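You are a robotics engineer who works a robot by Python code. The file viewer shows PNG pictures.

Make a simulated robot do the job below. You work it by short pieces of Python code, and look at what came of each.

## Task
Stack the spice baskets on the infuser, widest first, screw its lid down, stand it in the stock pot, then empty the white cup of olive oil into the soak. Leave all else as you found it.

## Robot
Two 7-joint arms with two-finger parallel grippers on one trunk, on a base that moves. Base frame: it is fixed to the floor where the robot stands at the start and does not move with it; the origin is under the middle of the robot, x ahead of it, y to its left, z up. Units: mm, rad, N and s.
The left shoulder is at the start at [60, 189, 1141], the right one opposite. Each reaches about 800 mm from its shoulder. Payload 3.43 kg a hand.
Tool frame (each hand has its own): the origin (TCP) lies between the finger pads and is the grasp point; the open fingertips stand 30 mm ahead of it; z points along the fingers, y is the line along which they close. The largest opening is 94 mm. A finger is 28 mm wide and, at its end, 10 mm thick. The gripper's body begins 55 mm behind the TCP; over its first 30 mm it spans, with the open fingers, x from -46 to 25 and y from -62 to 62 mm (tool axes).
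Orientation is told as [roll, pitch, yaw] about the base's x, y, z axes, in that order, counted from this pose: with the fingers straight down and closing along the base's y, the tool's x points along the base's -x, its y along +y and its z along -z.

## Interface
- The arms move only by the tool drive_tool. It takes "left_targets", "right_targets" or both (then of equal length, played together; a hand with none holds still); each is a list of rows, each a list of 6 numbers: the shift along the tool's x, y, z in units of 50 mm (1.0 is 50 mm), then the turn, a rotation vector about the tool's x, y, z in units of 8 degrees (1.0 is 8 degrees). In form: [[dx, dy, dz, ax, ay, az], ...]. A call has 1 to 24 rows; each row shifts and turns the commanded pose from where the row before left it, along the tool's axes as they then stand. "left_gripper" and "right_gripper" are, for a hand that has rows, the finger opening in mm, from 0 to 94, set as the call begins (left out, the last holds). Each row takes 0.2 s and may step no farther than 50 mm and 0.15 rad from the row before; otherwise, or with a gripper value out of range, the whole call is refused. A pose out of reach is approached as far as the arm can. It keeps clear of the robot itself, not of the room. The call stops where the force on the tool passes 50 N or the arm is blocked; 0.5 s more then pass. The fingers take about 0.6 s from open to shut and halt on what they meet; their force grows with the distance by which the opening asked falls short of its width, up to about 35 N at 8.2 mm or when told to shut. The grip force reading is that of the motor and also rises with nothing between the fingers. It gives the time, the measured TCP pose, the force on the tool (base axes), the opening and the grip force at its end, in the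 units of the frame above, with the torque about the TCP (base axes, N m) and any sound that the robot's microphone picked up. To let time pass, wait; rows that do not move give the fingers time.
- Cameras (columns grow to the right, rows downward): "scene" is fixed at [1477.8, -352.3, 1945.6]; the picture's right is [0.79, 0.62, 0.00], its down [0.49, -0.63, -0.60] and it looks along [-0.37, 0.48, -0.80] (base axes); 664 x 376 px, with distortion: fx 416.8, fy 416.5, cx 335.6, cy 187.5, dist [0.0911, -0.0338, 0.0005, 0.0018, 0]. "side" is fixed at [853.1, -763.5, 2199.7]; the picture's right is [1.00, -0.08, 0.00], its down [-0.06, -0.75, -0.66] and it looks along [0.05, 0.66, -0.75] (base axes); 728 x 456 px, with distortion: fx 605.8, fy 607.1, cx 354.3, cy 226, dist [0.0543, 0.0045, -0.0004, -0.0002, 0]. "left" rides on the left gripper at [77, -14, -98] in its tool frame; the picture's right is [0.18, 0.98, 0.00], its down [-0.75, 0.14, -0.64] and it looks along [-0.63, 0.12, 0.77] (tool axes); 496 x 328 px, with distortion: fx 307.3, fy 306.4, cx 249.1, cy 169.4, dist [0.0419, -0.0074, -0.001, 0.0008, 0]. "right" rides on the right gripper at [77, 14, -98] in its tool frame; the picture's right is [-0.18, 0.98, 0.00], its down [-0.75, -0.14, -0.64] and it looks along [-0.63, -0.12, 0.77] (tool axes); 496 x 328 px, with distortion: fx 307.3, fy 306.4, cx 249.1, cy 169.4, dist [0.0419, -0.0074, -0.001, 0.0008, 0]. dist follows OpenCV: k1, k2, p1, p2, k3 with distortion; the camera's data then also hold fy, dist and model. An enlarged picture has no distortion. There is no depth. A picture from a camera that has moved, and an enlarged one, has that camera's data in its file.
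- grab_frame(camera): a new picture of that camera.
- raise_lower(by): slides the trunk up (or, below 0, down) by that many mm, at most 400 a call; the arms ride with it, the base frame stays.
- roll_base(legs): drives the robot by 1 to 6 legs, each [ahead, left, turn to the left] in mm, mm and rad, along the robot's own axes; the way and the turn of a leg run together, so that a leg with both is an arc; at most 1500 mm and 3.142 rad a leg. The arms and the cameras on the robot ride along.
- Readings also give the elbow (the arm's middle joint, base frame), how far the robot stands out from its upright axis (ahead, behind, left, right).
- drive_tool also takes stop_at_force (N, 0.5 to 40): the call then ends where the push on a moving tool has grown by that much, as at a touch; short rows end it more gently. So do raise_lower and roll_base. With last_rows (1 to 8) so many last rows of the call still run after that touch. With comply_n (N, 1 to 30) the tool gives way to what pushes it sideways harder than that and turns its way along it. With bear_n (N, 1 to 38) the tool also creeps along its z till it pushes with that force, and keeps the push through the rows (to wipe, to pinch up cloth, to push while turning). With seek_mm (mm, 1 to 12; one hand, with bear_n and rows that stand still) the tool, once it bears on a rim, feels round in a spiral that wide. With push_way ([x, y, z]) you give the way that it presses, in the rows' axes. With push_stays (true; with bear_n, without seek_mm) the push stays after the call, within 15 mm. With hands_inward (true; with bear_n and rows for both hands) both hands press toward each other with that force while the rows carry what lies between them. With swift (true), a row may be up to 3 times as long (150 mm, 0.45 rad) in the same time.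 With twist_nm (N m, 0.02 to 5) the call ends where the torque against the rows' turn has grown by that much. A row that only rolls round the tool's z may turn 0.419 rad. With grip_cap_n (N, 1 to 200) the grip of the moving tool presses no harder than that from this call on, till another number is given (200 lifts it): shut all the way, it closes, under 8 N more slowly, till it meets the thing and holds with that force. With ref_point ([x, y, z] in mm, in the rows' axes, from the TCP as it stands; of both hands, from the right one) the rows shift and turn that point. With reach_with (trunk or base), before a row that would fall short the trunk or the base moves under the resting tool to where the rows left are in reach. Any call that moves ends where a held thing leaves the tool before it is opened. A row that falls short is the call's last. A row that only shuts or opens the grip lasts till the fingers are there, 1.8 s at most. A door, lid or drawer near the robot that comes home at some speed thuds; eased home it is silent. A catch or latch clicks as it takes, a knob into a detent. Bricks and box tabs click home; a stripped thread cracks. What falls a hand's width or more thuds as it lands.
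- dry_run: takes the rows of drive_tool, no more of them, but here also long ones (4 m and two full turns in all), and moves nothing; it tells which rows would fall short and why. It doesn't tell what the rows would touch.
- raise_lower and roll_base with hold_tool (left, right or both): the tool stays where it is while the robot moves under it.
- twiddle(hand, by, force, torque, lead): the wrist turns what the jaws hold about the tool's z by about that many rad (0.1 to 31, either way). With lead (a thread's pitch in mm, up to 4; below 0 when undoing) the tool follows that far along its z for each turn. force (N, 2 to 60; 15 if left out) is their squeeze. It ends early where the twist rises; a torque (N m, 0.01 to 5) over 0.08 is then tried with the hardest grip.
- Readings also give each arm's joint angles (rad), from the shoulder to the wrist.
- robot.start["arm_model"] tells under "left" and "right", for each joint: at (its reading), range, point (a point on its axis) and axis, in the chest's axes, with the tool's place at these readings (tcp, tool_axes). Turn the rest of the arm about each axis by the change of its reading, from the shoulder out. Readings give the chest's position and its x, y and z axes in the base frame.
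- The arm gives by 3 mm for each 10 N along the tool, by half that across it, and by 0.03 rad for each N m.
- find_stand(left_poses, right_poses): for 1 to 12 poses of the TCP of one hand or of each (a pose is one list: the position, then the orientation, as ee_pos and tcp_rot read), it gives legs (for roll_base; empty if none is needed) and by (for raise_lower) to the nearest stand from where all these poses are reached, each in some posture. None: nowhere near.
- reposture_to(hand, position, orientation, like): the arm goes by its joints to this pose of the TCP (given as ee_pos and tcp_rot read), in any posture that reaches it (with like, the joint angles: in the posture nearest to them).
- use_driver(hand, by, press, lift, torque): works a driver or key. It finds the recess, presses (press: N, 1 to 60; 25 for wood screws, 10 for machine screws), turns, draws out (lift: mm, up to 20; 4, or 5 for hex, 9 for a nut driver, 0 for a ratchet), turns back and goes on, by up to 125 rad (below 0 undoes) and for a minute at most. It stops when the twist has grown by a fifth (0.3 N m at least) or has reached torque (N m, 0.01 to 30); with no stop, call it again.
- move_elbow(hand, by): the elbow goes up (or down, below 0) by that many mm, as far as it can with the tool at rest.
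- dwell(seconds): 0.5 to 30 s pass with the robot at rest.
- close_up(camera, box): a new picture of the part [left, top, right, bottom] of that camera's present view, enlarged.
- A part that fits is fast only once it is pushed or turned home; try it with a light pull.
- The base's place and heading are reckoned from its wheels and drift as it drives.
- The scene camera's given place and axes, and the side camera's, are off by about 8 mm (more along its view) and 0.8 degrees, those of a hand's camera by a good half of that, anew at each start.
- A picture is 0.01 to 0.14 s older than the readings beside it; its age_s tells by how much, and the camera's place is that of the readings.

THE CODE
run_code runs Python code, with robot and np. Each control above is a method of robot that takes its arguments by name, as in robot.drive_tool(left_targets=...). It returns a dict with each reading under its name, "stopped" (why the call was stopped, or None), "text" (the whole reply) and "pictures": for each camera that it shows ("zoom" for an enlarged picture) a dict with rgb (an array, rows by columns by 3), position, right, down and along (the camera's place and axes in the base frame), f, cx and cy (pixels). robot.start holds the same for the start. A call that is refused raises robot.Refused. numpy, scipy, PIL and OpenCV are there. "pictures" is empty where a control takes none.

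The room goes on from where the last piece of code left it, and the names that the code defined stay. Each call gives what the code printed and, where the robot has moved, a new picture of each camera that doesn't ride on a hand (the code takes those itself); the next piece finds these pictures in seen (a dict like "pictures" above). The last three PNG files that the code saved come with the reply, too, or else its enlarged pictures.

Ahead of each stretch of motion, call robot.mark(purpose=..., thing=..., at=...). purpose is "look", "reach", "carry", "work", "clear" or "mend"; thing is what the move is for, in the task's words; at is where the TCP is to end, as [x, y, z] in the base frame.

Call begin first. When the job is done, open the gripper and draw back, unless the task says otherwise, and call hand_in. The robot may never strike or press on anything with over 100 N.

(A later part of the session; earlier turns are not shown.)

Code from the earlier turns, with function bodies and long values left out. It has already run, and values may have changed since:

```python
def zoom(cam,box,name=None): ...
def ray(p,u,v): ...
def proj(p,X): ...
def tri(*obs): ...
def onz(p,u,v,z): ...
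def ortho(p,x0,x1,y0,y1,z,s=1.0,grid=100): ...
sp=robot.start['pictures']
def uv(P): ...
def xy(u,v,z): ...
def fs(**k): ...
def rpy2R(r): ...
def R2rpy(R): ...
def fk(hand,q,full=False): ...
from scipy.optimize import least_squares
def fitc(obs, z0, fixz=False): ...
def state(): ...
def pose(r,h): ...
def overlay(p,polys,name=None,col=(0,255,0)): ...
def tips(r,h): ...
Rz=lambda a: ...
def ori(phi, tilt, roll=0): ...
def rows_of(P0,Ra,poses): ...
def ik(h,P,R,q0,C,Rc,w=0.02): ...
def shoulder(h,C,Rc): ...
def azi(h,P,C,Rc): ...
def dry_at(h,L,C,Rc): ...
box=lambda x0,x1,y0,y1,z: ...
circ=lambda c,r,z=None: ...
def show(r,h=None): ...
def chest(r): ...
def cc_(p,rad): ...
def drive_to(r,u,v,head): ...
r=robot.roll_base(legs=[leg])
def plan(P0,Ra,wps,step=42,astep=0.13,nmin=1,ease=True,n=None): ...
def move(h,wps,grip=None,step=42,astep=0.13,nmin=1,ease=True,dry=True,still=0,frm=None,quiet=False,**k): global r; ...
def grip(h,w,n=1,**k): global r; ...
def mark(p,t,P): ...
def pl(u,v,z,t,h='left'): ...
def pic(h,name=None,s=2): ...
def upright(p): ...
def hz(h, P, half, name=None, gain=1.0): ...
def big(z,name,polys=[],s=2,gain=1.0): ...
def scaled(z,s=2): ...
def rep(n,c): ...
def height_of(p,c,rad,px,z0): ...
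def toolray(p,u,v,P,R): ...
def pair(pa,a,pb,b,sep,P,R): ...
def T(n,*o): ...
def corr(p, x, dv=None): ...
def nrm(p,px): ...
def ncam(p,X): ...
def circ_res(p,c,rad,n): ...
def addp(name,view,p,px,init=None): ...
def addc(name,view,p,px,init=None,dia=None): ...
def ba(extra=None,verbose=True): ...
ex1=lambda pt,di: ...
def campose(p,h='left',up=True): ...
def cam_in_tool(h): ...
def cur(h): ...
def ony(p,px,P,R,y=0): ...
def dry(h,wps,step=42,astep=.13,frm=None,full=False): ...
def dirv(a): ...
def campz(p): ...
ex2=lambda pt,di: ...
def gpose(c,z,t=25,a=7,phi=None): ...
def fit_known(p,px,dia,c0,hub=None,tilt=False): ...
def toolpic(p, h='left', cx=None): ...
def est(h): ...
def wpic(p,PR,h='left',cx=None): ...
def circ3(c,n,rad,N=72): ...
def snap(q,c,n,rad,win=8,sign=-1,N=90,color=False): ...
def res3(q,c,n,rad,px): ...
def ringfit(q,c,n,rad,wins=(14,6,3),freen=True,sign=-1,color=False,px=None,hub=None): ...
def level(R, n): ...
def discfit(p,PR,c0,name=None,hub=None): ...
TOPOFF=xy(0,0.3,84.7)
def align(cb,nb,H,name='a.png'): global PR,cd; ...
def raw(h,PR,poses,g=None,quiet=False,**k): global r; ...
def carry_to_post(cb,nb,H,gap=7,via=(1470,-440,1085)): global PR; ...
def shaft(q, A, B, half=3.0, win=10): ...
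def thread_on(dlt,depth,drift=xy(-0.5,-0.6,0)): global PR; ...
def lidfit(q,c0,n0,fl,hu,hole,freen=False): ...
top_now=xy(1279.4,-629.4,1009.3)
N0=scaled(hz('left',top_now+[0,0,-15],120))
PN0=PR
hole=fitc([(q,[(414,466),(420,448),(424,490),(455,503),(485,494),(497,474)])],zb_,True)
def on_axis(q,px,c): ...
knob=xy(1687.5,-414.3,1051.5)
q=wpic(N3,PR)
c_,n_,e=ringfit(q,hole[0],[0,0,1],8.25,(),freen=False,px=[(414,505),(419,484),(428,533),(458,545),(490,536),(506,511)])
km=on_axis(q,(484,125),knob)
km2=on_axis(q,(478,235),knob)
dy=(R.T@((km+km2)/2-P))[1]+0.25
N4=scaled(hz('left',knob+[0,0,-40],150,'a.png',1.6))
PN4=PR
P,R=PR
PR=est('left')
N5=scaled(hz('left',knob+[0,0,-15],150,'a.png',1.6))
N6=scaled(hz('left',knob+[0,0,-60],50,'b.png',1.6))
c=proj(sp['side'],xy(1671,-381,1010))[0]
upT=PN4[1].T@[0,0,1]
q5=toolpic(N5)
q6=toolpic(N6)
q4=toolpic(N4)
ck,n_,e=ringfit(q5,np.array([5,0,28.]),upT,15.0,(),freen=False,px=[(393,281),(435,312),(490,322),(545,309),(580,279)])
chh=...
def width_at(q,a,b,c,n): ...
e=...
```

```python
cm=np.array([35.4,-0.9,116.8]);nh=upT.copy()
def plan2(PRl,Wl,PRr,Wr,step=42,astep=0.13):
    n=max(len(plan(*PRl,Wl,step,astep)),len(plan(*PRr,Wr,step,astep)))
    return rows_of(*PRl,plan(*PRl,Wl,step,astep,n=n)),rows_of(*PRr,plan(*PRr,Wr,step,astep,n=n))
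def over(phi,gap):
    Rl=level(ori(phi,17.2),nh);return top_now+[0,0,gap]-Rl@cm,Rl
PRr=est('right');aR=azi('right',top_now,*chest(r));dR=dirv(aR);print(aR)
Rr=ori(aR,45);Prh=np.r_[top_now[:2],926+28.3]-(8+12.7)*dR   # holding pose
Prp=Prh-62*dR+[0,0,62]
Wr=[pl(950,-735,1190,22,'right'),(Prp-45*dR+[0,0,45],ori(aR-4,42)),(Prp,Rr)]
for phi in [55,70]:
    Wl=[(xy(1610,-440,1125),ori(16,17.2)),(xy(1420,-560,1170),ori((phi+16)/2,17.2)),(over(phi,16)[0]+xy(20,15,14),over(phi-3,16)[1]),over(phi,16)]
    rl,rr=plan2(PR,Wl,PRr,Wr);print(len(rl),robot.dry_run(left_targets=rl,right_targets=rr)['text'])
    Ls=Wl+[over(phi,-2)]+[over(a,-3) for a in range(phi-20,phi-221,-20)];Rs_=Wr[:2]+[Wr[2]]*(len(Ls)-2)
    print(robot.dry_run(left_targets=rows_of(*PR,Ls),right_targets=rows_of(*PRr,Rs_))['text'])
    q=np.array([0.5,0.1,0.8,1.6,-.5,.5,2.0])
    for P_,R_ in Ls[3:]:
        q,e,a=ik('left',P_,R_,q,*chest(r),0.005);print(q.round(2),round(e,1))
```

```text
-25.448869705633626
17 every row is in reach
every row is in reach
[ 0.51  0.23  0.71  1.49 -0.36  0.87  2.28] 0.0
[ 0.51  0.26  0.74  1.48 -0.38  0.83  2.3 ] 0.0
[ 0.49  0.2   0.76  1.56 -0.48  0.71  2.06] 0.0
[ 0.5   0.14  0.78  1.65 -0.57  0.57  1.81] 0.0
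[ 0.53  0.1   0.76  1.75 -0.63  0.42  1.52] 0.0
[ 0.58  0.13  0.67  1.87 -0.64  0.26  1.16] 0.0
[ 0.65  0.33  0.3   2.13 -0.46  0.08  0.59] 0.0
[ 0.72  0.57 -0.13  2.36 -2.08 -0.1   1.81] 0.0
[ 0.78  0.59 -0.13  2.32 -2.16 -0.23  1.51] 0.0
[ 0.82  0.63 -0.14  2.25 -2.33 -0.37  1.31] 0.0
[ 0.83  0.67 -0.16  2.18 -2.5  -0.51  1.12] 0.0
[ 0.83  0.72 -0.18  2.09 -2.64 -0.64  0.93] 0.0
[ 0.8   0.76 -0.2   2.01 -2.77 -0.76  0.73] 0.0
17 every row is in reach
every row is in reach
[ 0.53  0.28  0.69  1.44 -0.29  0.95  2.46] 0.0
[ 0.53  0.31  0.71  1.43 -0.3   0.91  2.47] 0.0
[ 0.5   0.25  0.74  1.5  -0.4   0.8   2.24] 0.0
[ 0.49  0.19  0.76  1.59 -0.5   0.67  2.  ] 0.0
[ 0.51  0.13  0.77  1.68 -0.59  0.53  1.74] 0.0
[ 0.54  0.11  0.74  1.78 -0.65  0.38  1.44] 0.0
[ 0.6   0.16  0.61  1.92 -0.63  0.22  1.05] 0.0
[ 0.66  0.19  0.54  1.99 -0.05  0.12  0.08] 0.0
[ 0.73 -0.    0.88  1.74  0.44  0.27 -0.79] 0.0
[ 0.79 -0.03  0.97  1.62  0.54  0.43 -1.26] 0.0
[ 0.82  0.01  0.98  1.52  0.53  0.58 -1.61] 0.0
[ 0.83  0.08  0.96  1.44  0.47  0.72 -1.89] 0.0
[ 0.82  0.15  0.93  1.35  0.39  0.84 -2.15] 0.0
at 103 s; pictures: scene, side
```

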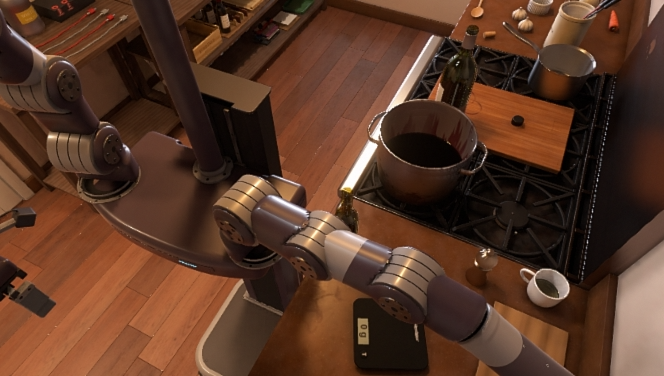

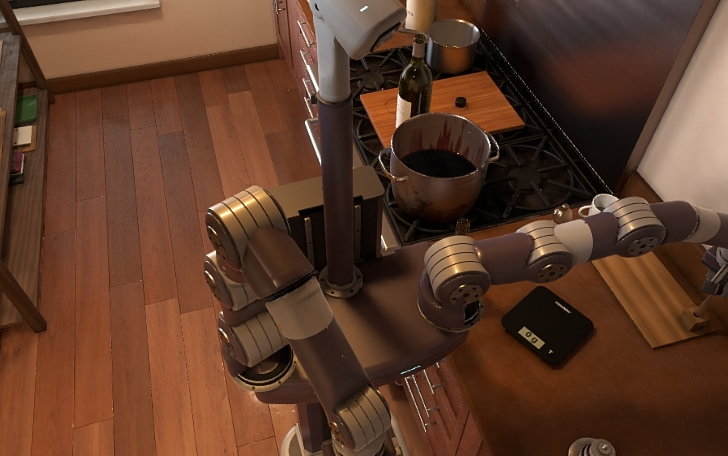

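```python
phi=55
Wl=[(xy(1610,-440,1125),ori(16,17.2)),(xy(1420,-560,1170),ori((phi+16)/2,17.2)),(over(phi,16)[0]+xy(20,15,14),over(phi-3,16)[1]),over(phi,16)]
rl,rr=plan2(PR,Wl,PRr,Wr)
r=robot.drive_tool(left_targets=rl,right_targets=rr,right_gripper=76);show(r)
PR=est('left');PRr=est('right')
O1=scaled(hz('right',top_now+[0,0,-10],130,'a.png',1.3));O2=scaled(hz('right',top_now+[0,0,8],45,'b.png',1.3));O3=scaled(hz('left',top_now+[0,0,8],60,'c.png',1.3))
```

```text
t 107.9 stopped None
left uv [1278.8 -628.4 1146.7] tilt 17.3 F [-0.3, 1.0, -0.5] T [0.0, -0.01, -0.01] w 29.1 g 35.5 q [ 0.51  0.66 -0.15  2.03 -0.4   0.76  2.33]
right uv [1204.2 -592.4 1017.9] tilt 44.9 F [0.0, 0.0, -0.1] T [-0.01, 0.03, 0.0] w 76.1 g 0.1 q [-1.13  0.65  1.38  0.32 -0.84  0.01  0.84]
  | left joints allow a turn about the tool's z of: [5.236, -0.698]
  | right joints allow a turn about the tool's z of: [5.76, -5.76]
at 108 s; pictures: scene, side, a.png, b.png, c.png
```

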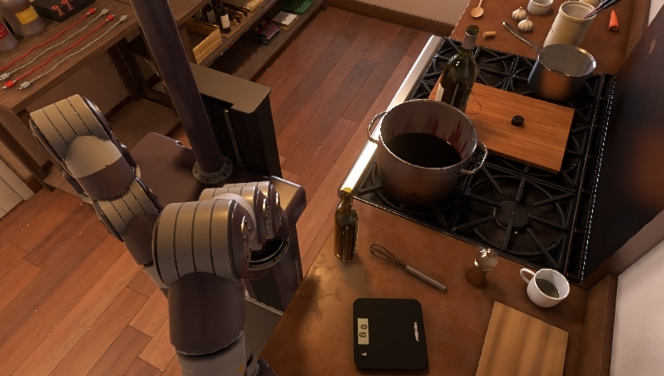

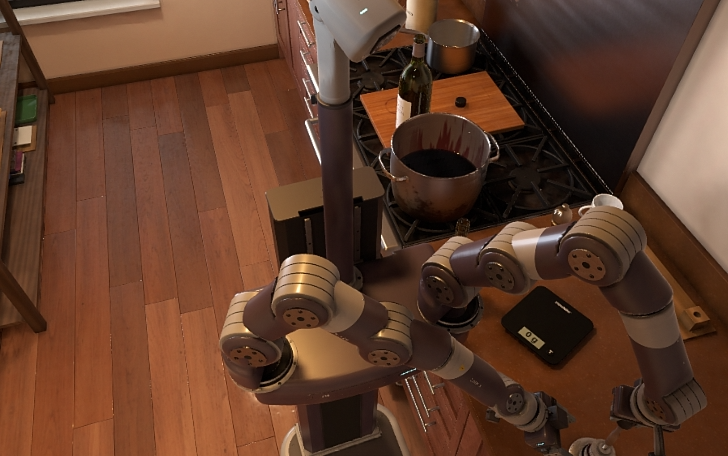

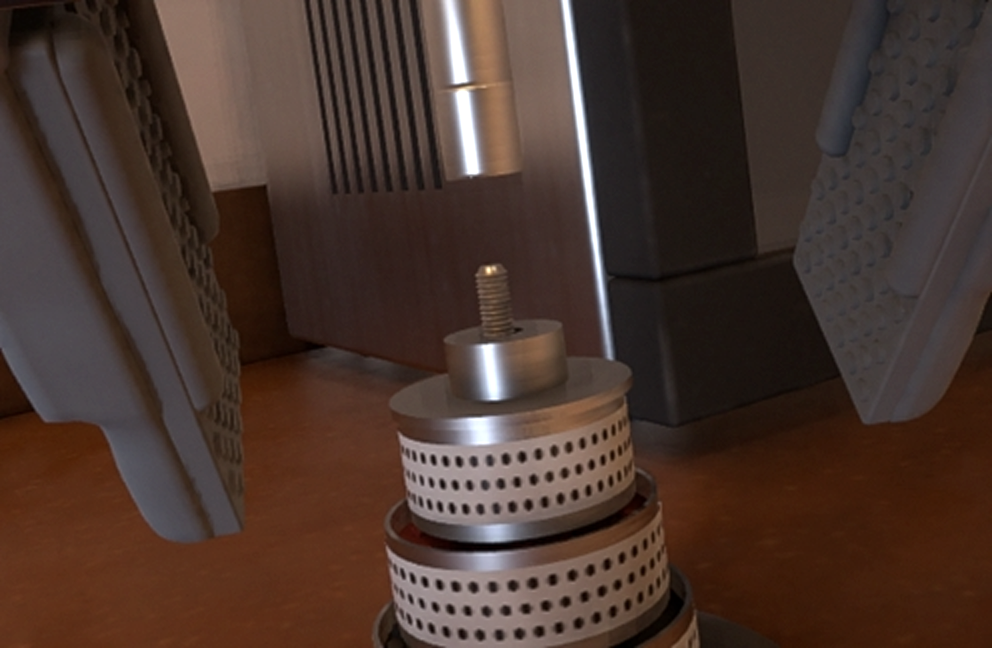

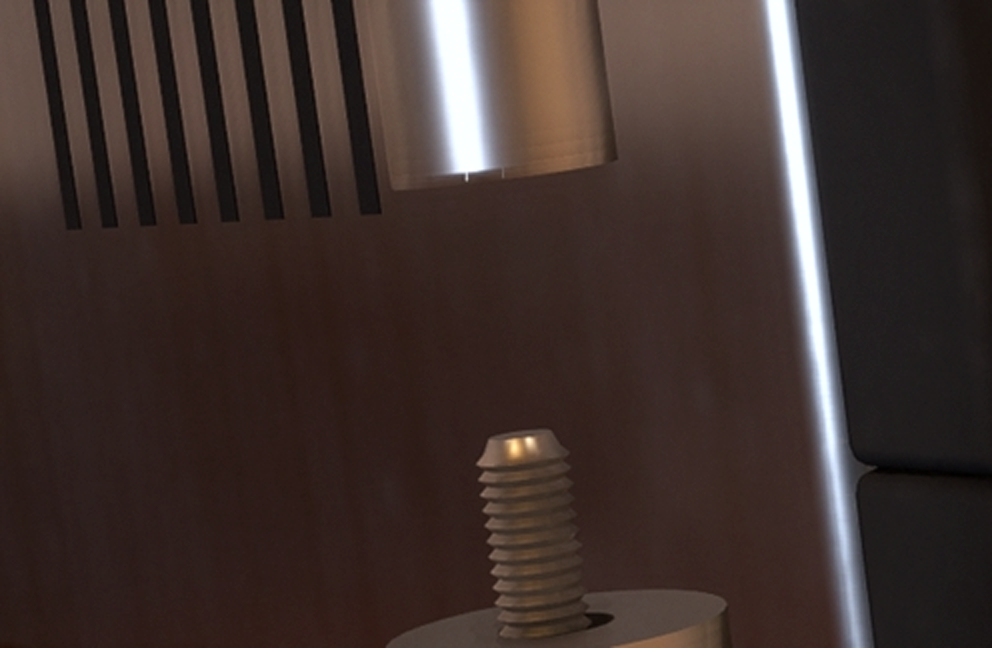

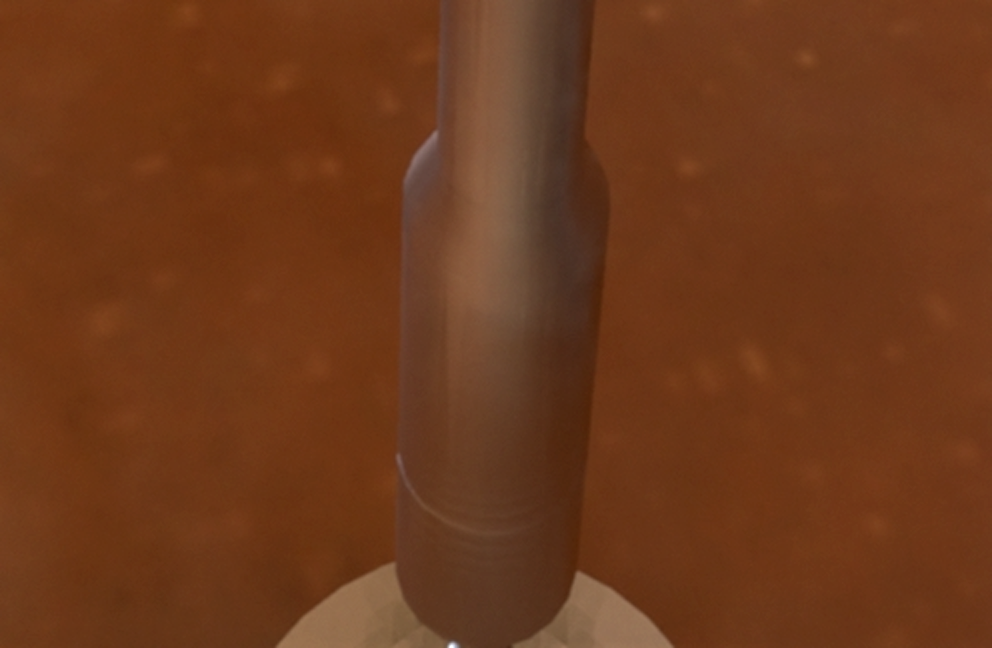

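```python
Z6=np.zeros(6)
qr1=wpic(O1,PRr,'right',Z6);qr2=wpic(O2,PRr,'right',Z6)
def plane_pt(q,px,c):
    # point of the pixel's ray in the upright plane through c that faces the camera
    o,d=ray(q,*px);n=c-o;n[2]=0;return o+d*((c-o)@n)/(d@n)
def latv(q,c):
    d=c-q['position'];s=np.cross(d,[0,0,1]);return s/np.linalg.norm(s)
sR=latv(qr2,top_now);print(uv(sR))
f=lambda q,px:(lambda X:(round((X-top_now)@sR,2),round(X[2]-top_now[2],2)))(plane_pt(q,px,top_now))
print('post',f(qr2,(519.5,433)),f(qr2,(523,456)),f(qr2,(544.5,625)),'socket',f(qr2,(504.5,174.5)))
O4=scaled(hz('right',top_now+[0,0,35],70,'a.png',1.5));qr4=wpic(O4,PRr,'right',Z6)
O5=scaled(hz('left',top_now+[0,0,-10],70,'b.png',1.5));ql5=wpic(O5,PR)
big(ql5,'b.png',[circ(top_now-[0,0,22.8],21.95),circ(top_now-[0,0,12.9],11),[PR[0]+PR[1]@cm],circ3(PR[0]+PR[1]@cm,PR[1]@nh,7.05)],s=1,gain=1.5)
big(qr4,'a.png',[np.array([X+[0,0,16],X+[0,0,70]]) for X in [plane_pt(qr2,(391,189),top_now)-[0,0,16]-1*sR,plane_pt(qr2,(618,160),top_now)-[0,0,16]+1*sR]],s=1,gain=1.5)
```

```text
[-0.498 -0.867  0.   ]
post (np.float64(1.03), np.float64(0.54)) (np.float64(1.05), np.float64(-0.93)) (np.float64(0.98), np.float64(-11.75)) socket (np.float64(2.23), np.float64(16.71))
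at 108 s; pictures: b.png, a.png
```

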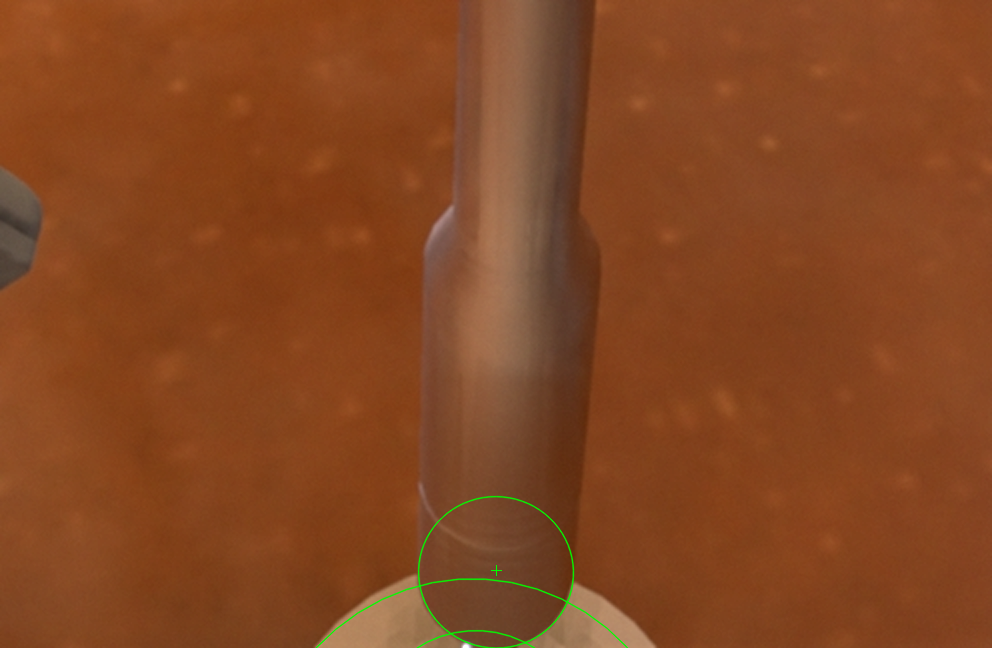

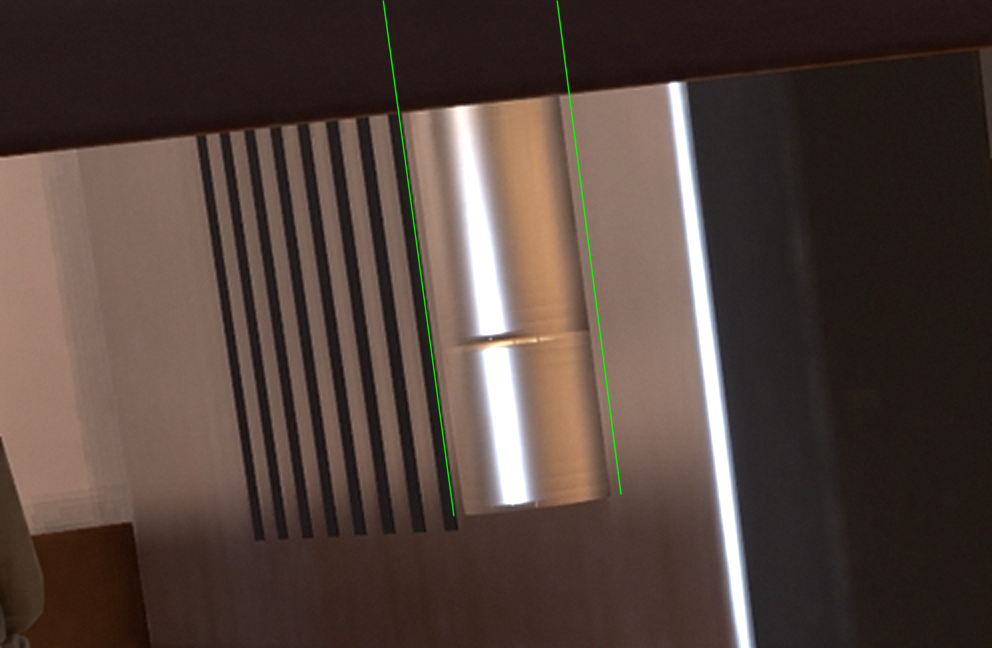

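```python
q0=wpic(N0,PN0);big(q0,'a.png',s=1,gain=1.4)
sL=latv(ql5,top_now);print(uv(sL))
cf=fitc([(ql5,[(315,647),(360,603),(415,574),(575,581),(620,609),(657,647)])],top_now[2]-22.8,True);rep('flange',cf)
ms,n_,e=ringfit(ql5,PR[0]+PR[1]@cm,[0,0,1],7.05,(),freen=False,px=[(417,570),(420,600),(440,630),(577,575),(570,610),(548,636)]);print(uv(ms),uv(PR[0]+PR[1]@cm))
X=plane_pt(ql5,(497.5,565),top_now);print('socket lateral',(X-top_now)@sL,'flange lateral',(cf[0]-top_now)@sL, 'upper',(plane_pt(ql5,(512.5,262),top_now)-top_now)@sL,(plane_pt(ql5,(527,10),top_now)-top_now)@sL)
```

```text
[ 0.89  -0.456  0.   ]
flange [1281.4 -628.6  986.5] d 44.6 res 0.02
[1278.676 -632.643 1032.349] [1280.482 -628.858 1025.451]
socket lateral 0.838810388519931 flange lateral 1.452775174711955 upper 0.1281657175959861 -0.19867637180410838
at 108 s; pictures: a.png
```

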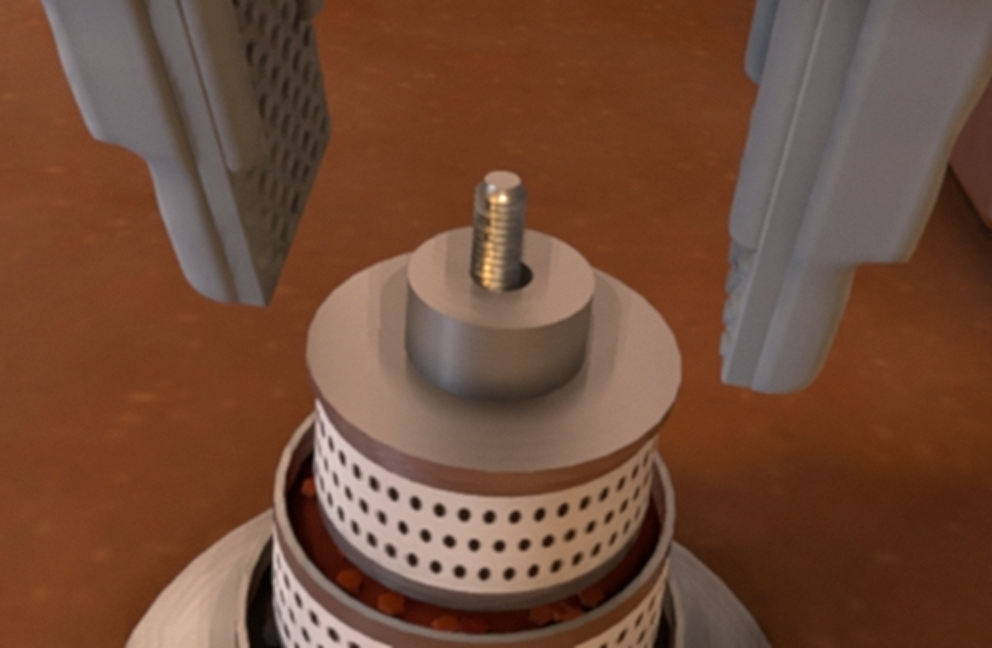

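```python
P,R=PR
nw=np.array([0,0,1.])-0.0135*sL;nw/=np.linalg.norm(nw);nh=R.T@nw
dxy=np.linalg.solve(np.array([sR[:2],sL[:2]]),[-1.2,0.05]);print(uv(np.r_[dxy,0]))
M=P+R@cm+np.r_[dxy,0]+[0,0,-13.5];Rl=level(R,nh)
move('left',[(M-Rl@cm,Rl)],frm=PR,step=7)
PR=est('left');PRr=est('right')
O2=scaled(hz('right',top_now+[0,0,8],45,'a.png',1.4));qr2=wpic(O2,PRr,'right',Z6)
O5=scaled(hz('left',top_now+[0,0,-10],70,'b.png',1.5));ql5=wpic(O5,PR)
```

```text
[0.592 1.044 0.   ]
t 109.0 stopped None
left uv [1280.  -629.  1133.7] tilt 17.2 F [-0.1, 0.1, -1.3] T [-0.02, -0.02, -0.02] w 29.1 g 34.9 q [ 0.52  0.69 -0.13  2.02 -0.4   0.74  2.33]
  | left joints allow a turn about the tool's z of: [5.236, -0.698]
  rows 4 err [-0.1  0.4 -0.2] deg 0.23
at 109 s; pictures: scene, side, a.png, b.png
```

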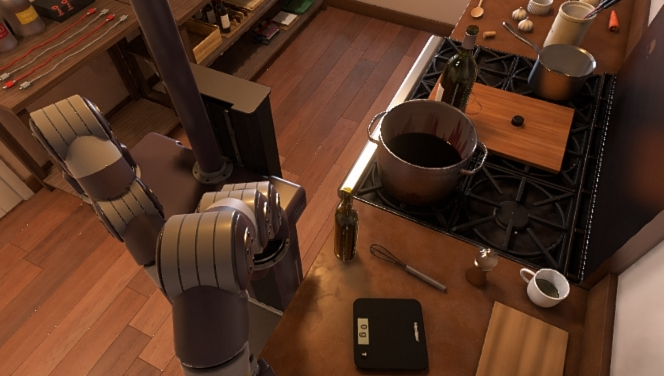

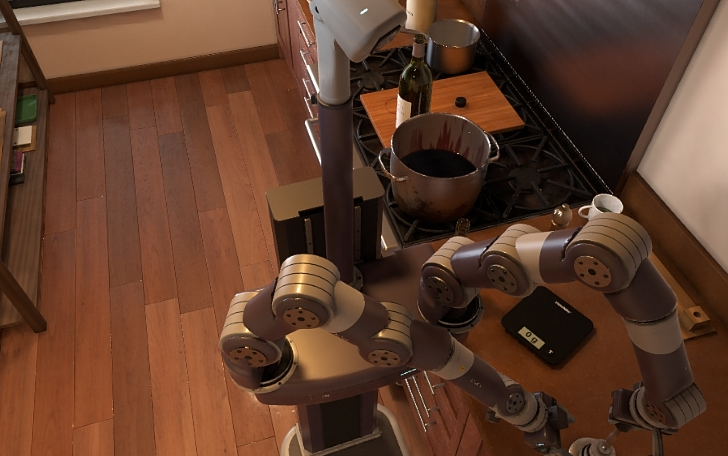

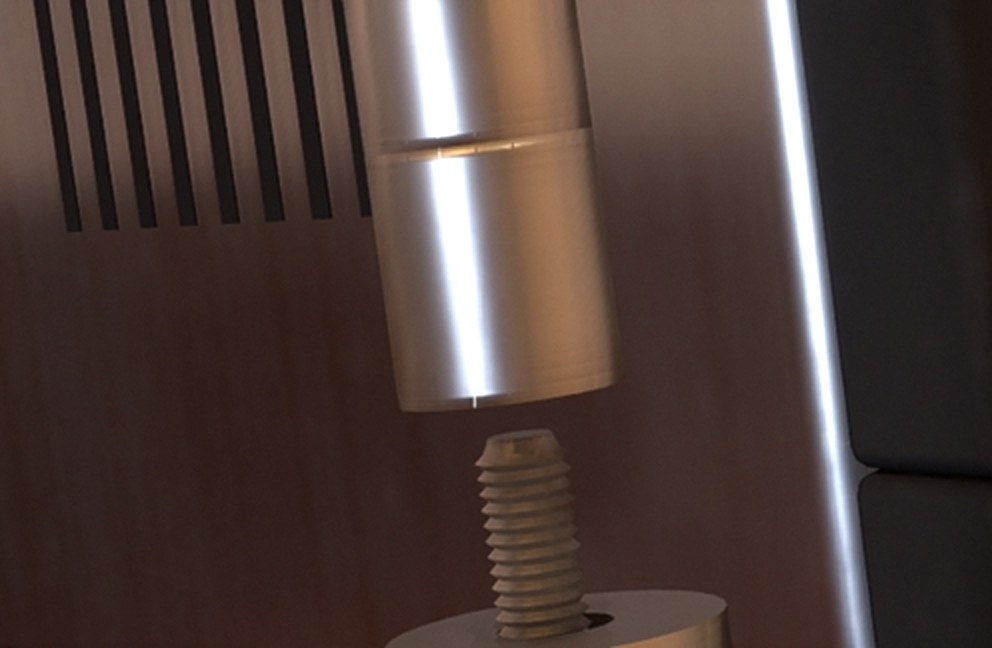

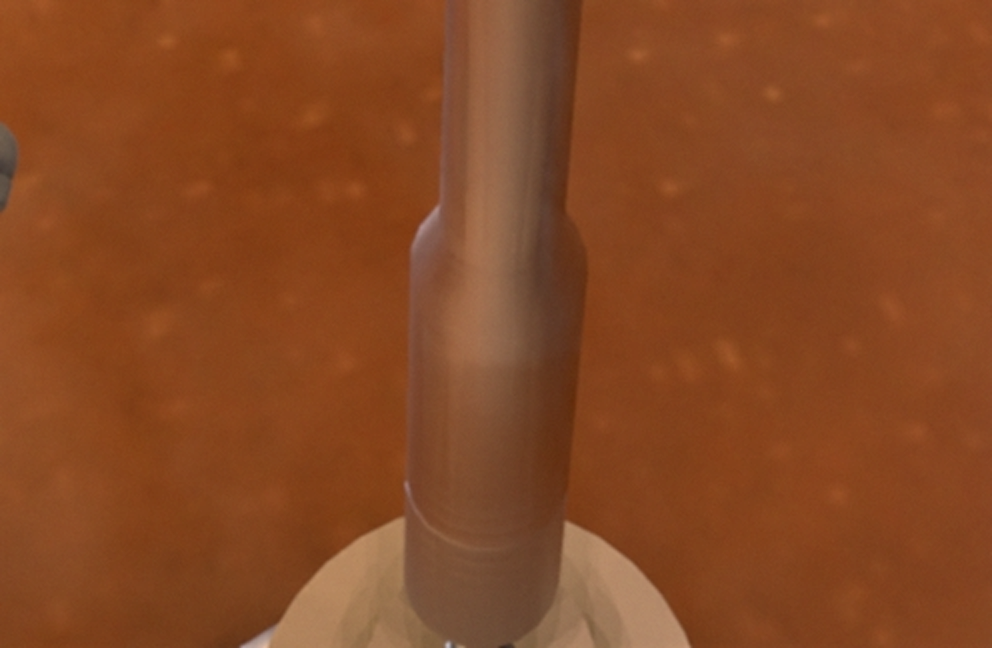

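```python
mark('work','screw the infuser lid down',PR[0]+[0,0,-10])
P,R=PR
raw('left',PR,[(P+0.2*sR+[0,0,-z],R) for z in np.arange(1.5,13,1.25)],stop_at_force=3.5)
PR=est('left');print(uv(PR[0]-P))
O2=scaled(hz('right',top_now+[0,0,0],45,'a.png',1.4));qr2=wpic(O2,PRr,'right',Z6)
```

```text
t 111.7 stopped stopped in row 10 (left hand): the force on the tool changed by as much as was asked; the commanded pose now lies on the row's line, as far along as the tool got
left uv [1279.2 -628.9 1122.6] tilt 17.1 F [0.3, 0.3, 0.1] T [-0.07, -0.07, 0.0] w 29.1 g 35.1 q [ 0.52  0.71 -0.12  2.02 -0.42  0.71  2.35]
  | left joints allow a turn about the tool's z of: [5.236, -0.524]
  | stopped in row 10 (left hand): the force on the tool changed by as much as was asked; the commanded pose now lies on the row's line, as far along as the tool got
[ -0.73   -0.279 -11.152]
at 112 s; pictures: scene, side, a.png
```

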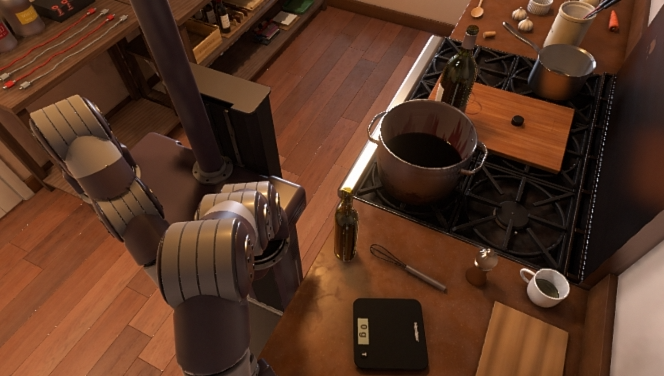

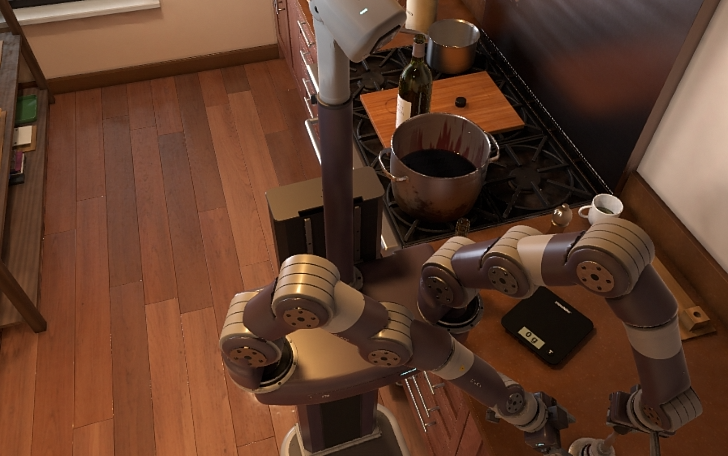

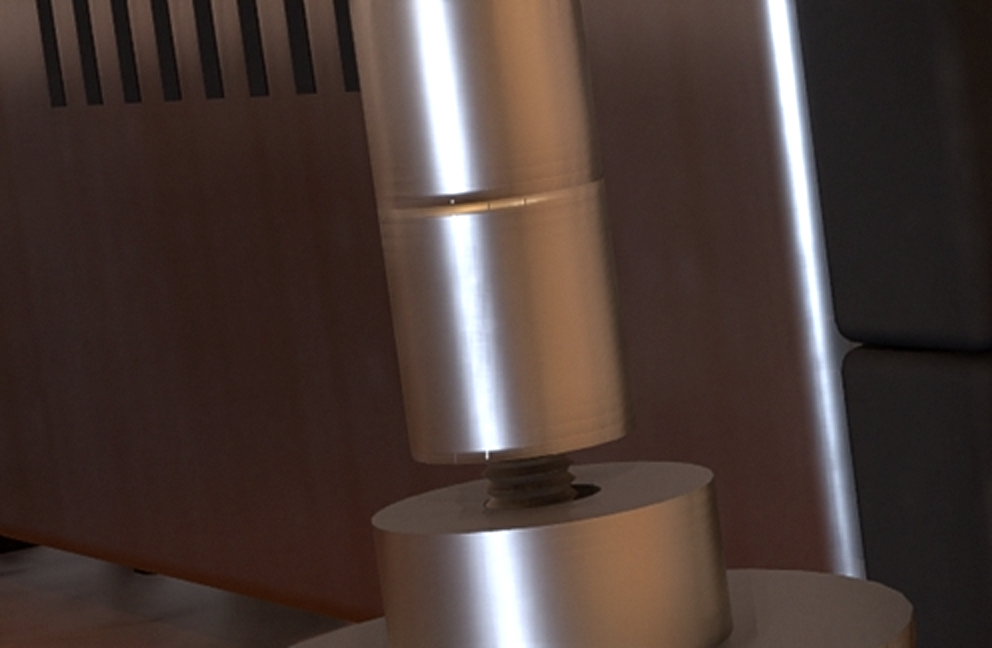

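```python
P,R=PR;up=R.T@[0,0,1]
rows=[[0,0,0,*map(float,-up*a)] for a in [0.5]+[1.05]*10+[0.5]]
ref=[float(a) for a in cm+0*up]
print(robot.dry_run(left_targets=rows_of(P,R,[(P+R@cm-Rz(-a)@R@cm,Rz(-a)@R) for a in np.radians([30,60,92])]))['text'])
r=robot.drive_tool(left_targets=rows,ref_point=ref,bear_n=3,push_way=[float(a) for a in -up]);show(r,'left')
PR=est('left');print(uv(PR[0]+PR[1]@cm),uv(P+R@cm),np.degrees(uv(PR[1]@nh)[:2]))
O2=scaled(hz('right',top_now+[0,0,0],45,'a.png',1.4));O3=scaled(hz('left',PR[0]+PR[1]@[18,0,70],150,'b.png',1.4))
```

```text
every row is in reach
t 114.5 stopped None
left uv [1279.4 -628.9 1122.2] tilt 17.4 F [-0.8, 0.7, 4.3] T [-0.25, -0.21, 0.01] w 29.1 g 35.4 q [ 0.62  0.51  0.    2.3  -1.15  0.1   1.44]
  | left joints allow a turn about the tool's z of: [4.538, -2.443]
[1280.721 -630.057 1000.141] [1279.792 -628.203 1000.528] [-0.03   0.457]
at 115 s; pictures: scene, side, a.png, b.png
```

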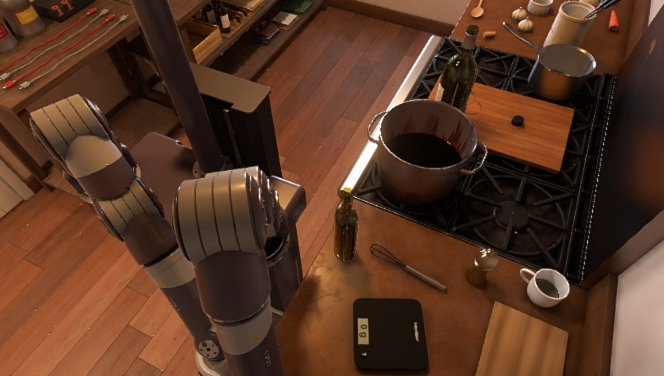

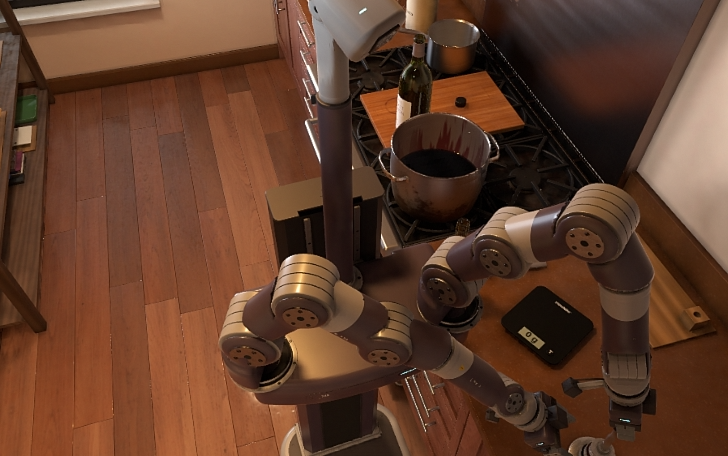

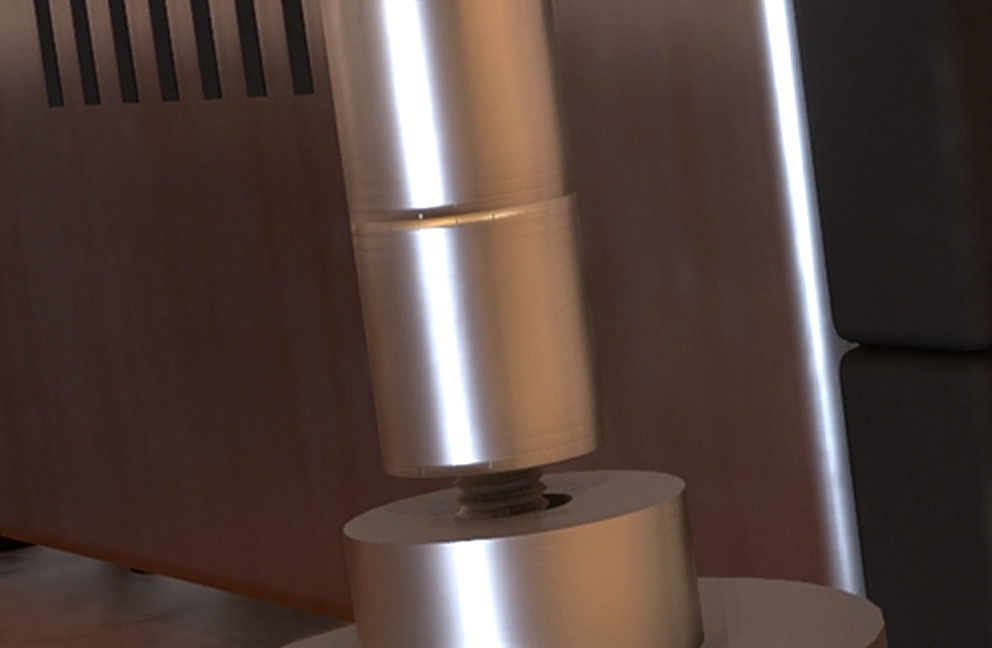

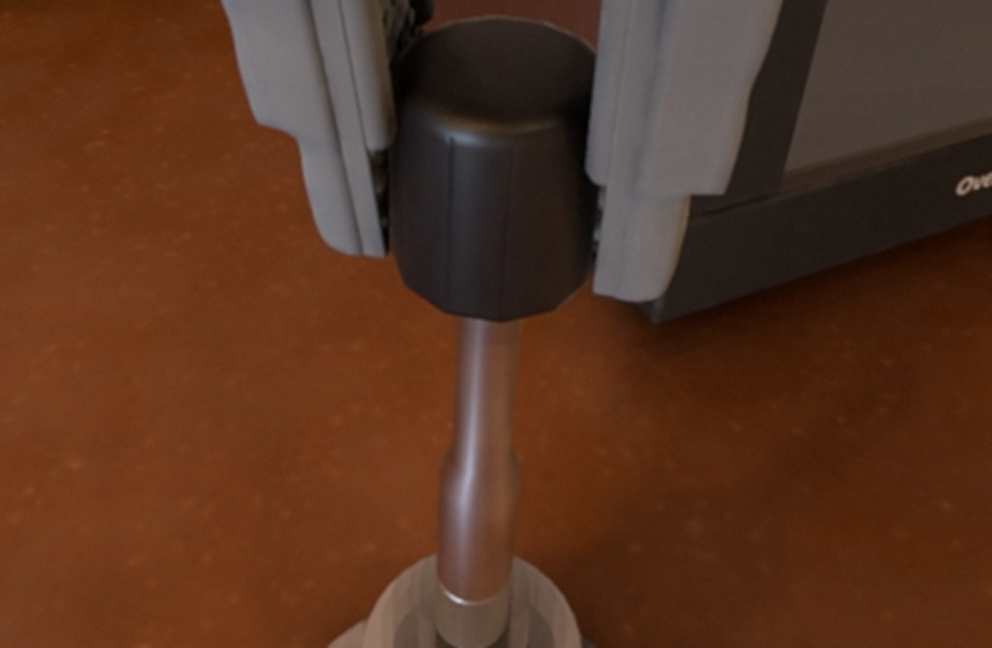

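```python
O1=scaled(hz('right',top_now+[0,0,-45],130,'a.png',1.3))
grip('left',46,1)
PR=est('left');PRr=est('right')
O2=scaled(hz('right',top_now+[0,0,0],45,'b.png',1.4));O3=scaled(hz('left',PR[0]+PR[1]@[18,0,70],150,'c.png',1.4))
```

```text
t 115.8 stopped None
left uv [1282.  -628.8 1121.9] tilt 17.3 F [-0.3, 0.3, 0.4] T [0.0, -0.02, 0.01] w 45.8 g 0.0 q [ 0.62  0.52 -0.02  2.31 -1.12  0.1   1.4 ]
  | left joints allow a turn about the tool's z of: [4.363, -2.443]
at 116 s; pictures: scene, side, a.png, b.png, c.png
```

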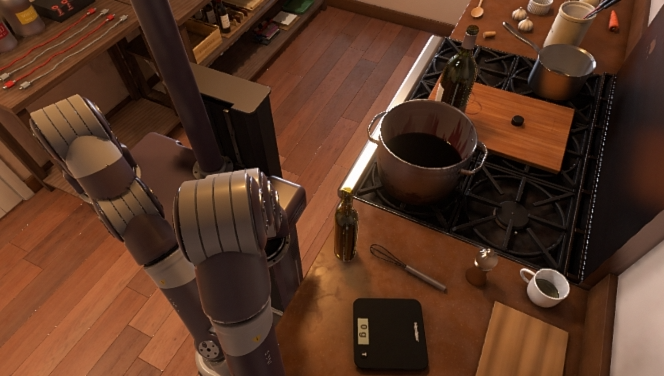

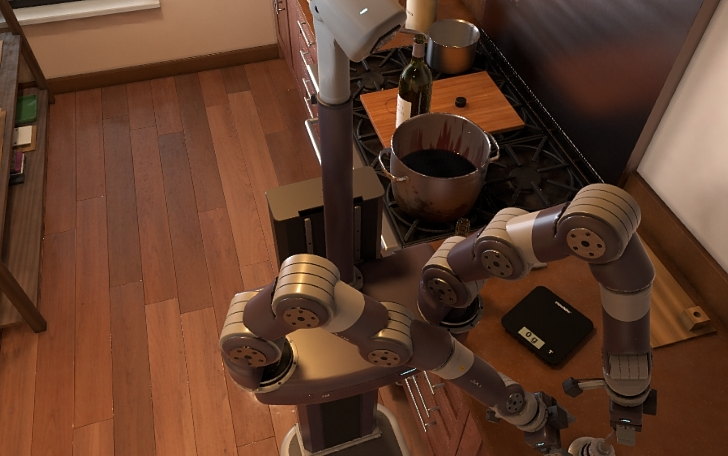

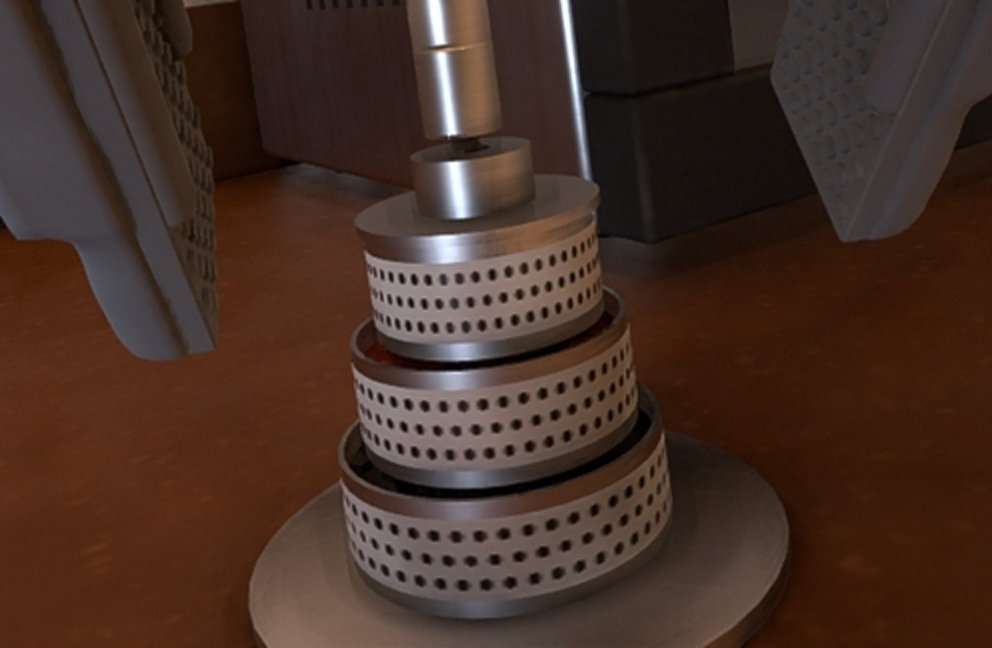

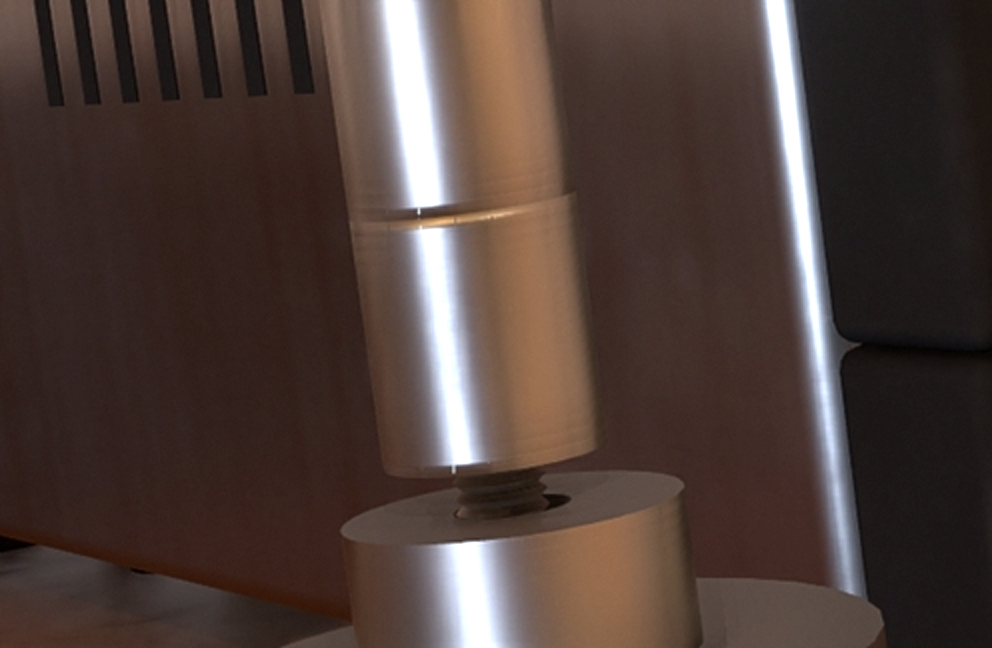

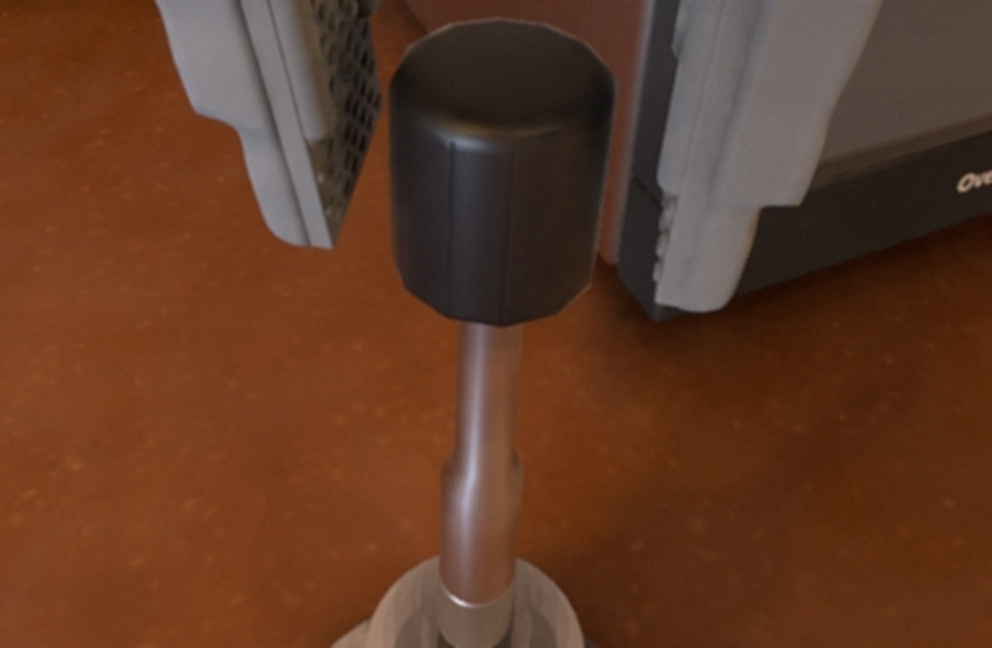

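```python
P,R=PR;up=R.T@[0,0,1]
ck2,n_,e=ringfit(toolpic(O3),ck,up,15.0,(),freen=False,px=[(405,289),(448,318),(503,326),(557,314),(591,283)]);print(ck2,e,'was',ck,'cm axis at that height',cm+nh*((ck-cm)@nh))
print('knob axis',uv(P+R@ck2))
# right camera: mounting from its pad corners
O1=scaled(hz('right',top_now+[0,0,-45],130));cor=[((215,349),1),((842,240),-1)]
f=lambda x:np.r_[np.concatenate([(proj(toolpic(O1,'right',x),[10.4,s*38.85,28.0])[0]-px)/2 for px,s in cor]),x[:3]/.008,x[3:]/4]
CXR=least_squares(f,np.zeros(6),x_scale=[.01]*3+[3]*3).x;print(np.degrees(CXR[:3]),CXR[3:])
q=wpic(O1,PRr,'right',CXR)
cdR,n_,e=ringfit(q,top_now-TOPOFF,[0,0,1],49.05,(),freen=False,px=[(248,600),(258,555),(295,512),(335,486),(690,437),(750,468),(785,510),(785,560),(750,605),(260,635)]);print(uv(cdR),e)
cR2,n_,e=ringfit(q,top_now-[0,0,22.8],[0,0,1],21.95,(),freen=False,px=[(355,220),(380,203),(410,193),(545,174),(585,177),(600,188),(570,211),(480,232),(400,236)]);print('flange',uv(cR2),e)
big(q,'a.png',[circ(cdR,49.05),circ(cR2,21.95)]+[np.array([PRr[0]+PRr[1]@[10.4,s*38.85,28]]) for s in (1,-1)],s=1,gain=1.4)
```

```text
[ 7.153  0.131 26.842] (5, 0.24) was [ 6.023  0.136 27.582] cm axis at that height [ 7.676 -0.022 27.07 ]
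knob axis [1282.567 -629.343 1094.445]
[-0.033 -0.008  0.254] [-1.979 -0.033 -2.02 ]
[1278.099 -625.174  925.19 ] (10, 1.39)
flange [1276.01  -625.436  988.234] (9, 0.44)
at 116 s; pictures: a.png
```

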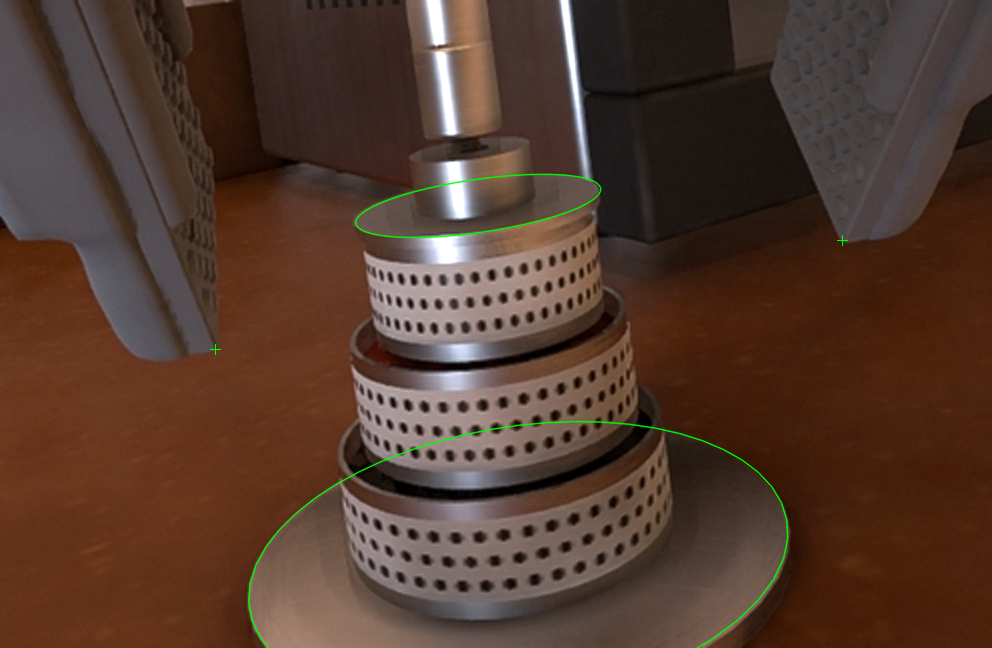

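```python
kax=P+R@ck2;yaw=np.degrees(np.arctan2(*uv(R[:,1])[[1,0]]))-90;print(yaw)
Rv=ori(yaw-4,0);Pv=kax+[0,0,31-11]
Phr=cdR+[0,0,2+27.5+5]-(7+12.8)*dR
mark('reach','infuser base, to hold it',Phr)
rl,rr=plan2(PR,[(Pv,Rv)],PRr,[(Phr-20*dR+[0,0,12],Rr),(Phr,Rr)],step=16,astep=.08)
t=robot.dry_run(left_targets=rl,right_targets=rr)['text'];print(len(rl),t)
if 'every' in t:
    r=robot.drive_tool(left_targets=rl,right_targets=rr);show(r)
    PR=est('left');PRr=est('right')
    O1=scaled(hz('right',top_now+[0,0,-55],190,'a.png',1.3));O3=scaled(hz('left',PR[0]+PR[1]@[0,0,30],150,'b.png',1.4))
```

```text
-37.237249974180976
8 every row is in reach
t 117.8 stopped None
left uv [1279.8 -628.  1111.5] tilt 0.5 F [0.1, -1.1, -0.2] T [0.01, 0.02, 0.02] w 45.8 g 0.0 q [ 0.67  0.73 -0.22  2.17 -0.    0.47  0.19]
right uv [1260.7 -618.9  958.6] tilt 44.9 F [0.2, -1.4, -0.6] T [0.02, -0.04, 0.02] w 76.1 g 0.0 q [-1.13  1.21  0.72  0.42 -0.81  0.01  0.82]
  | left joints allow a turn about the tool's z of: [3.142, -2.793]
  | right joints allow a turn about the tool's z of: [5.76, -5.76]
at 118 s; pictures: scene, side, a.png, b.png
```

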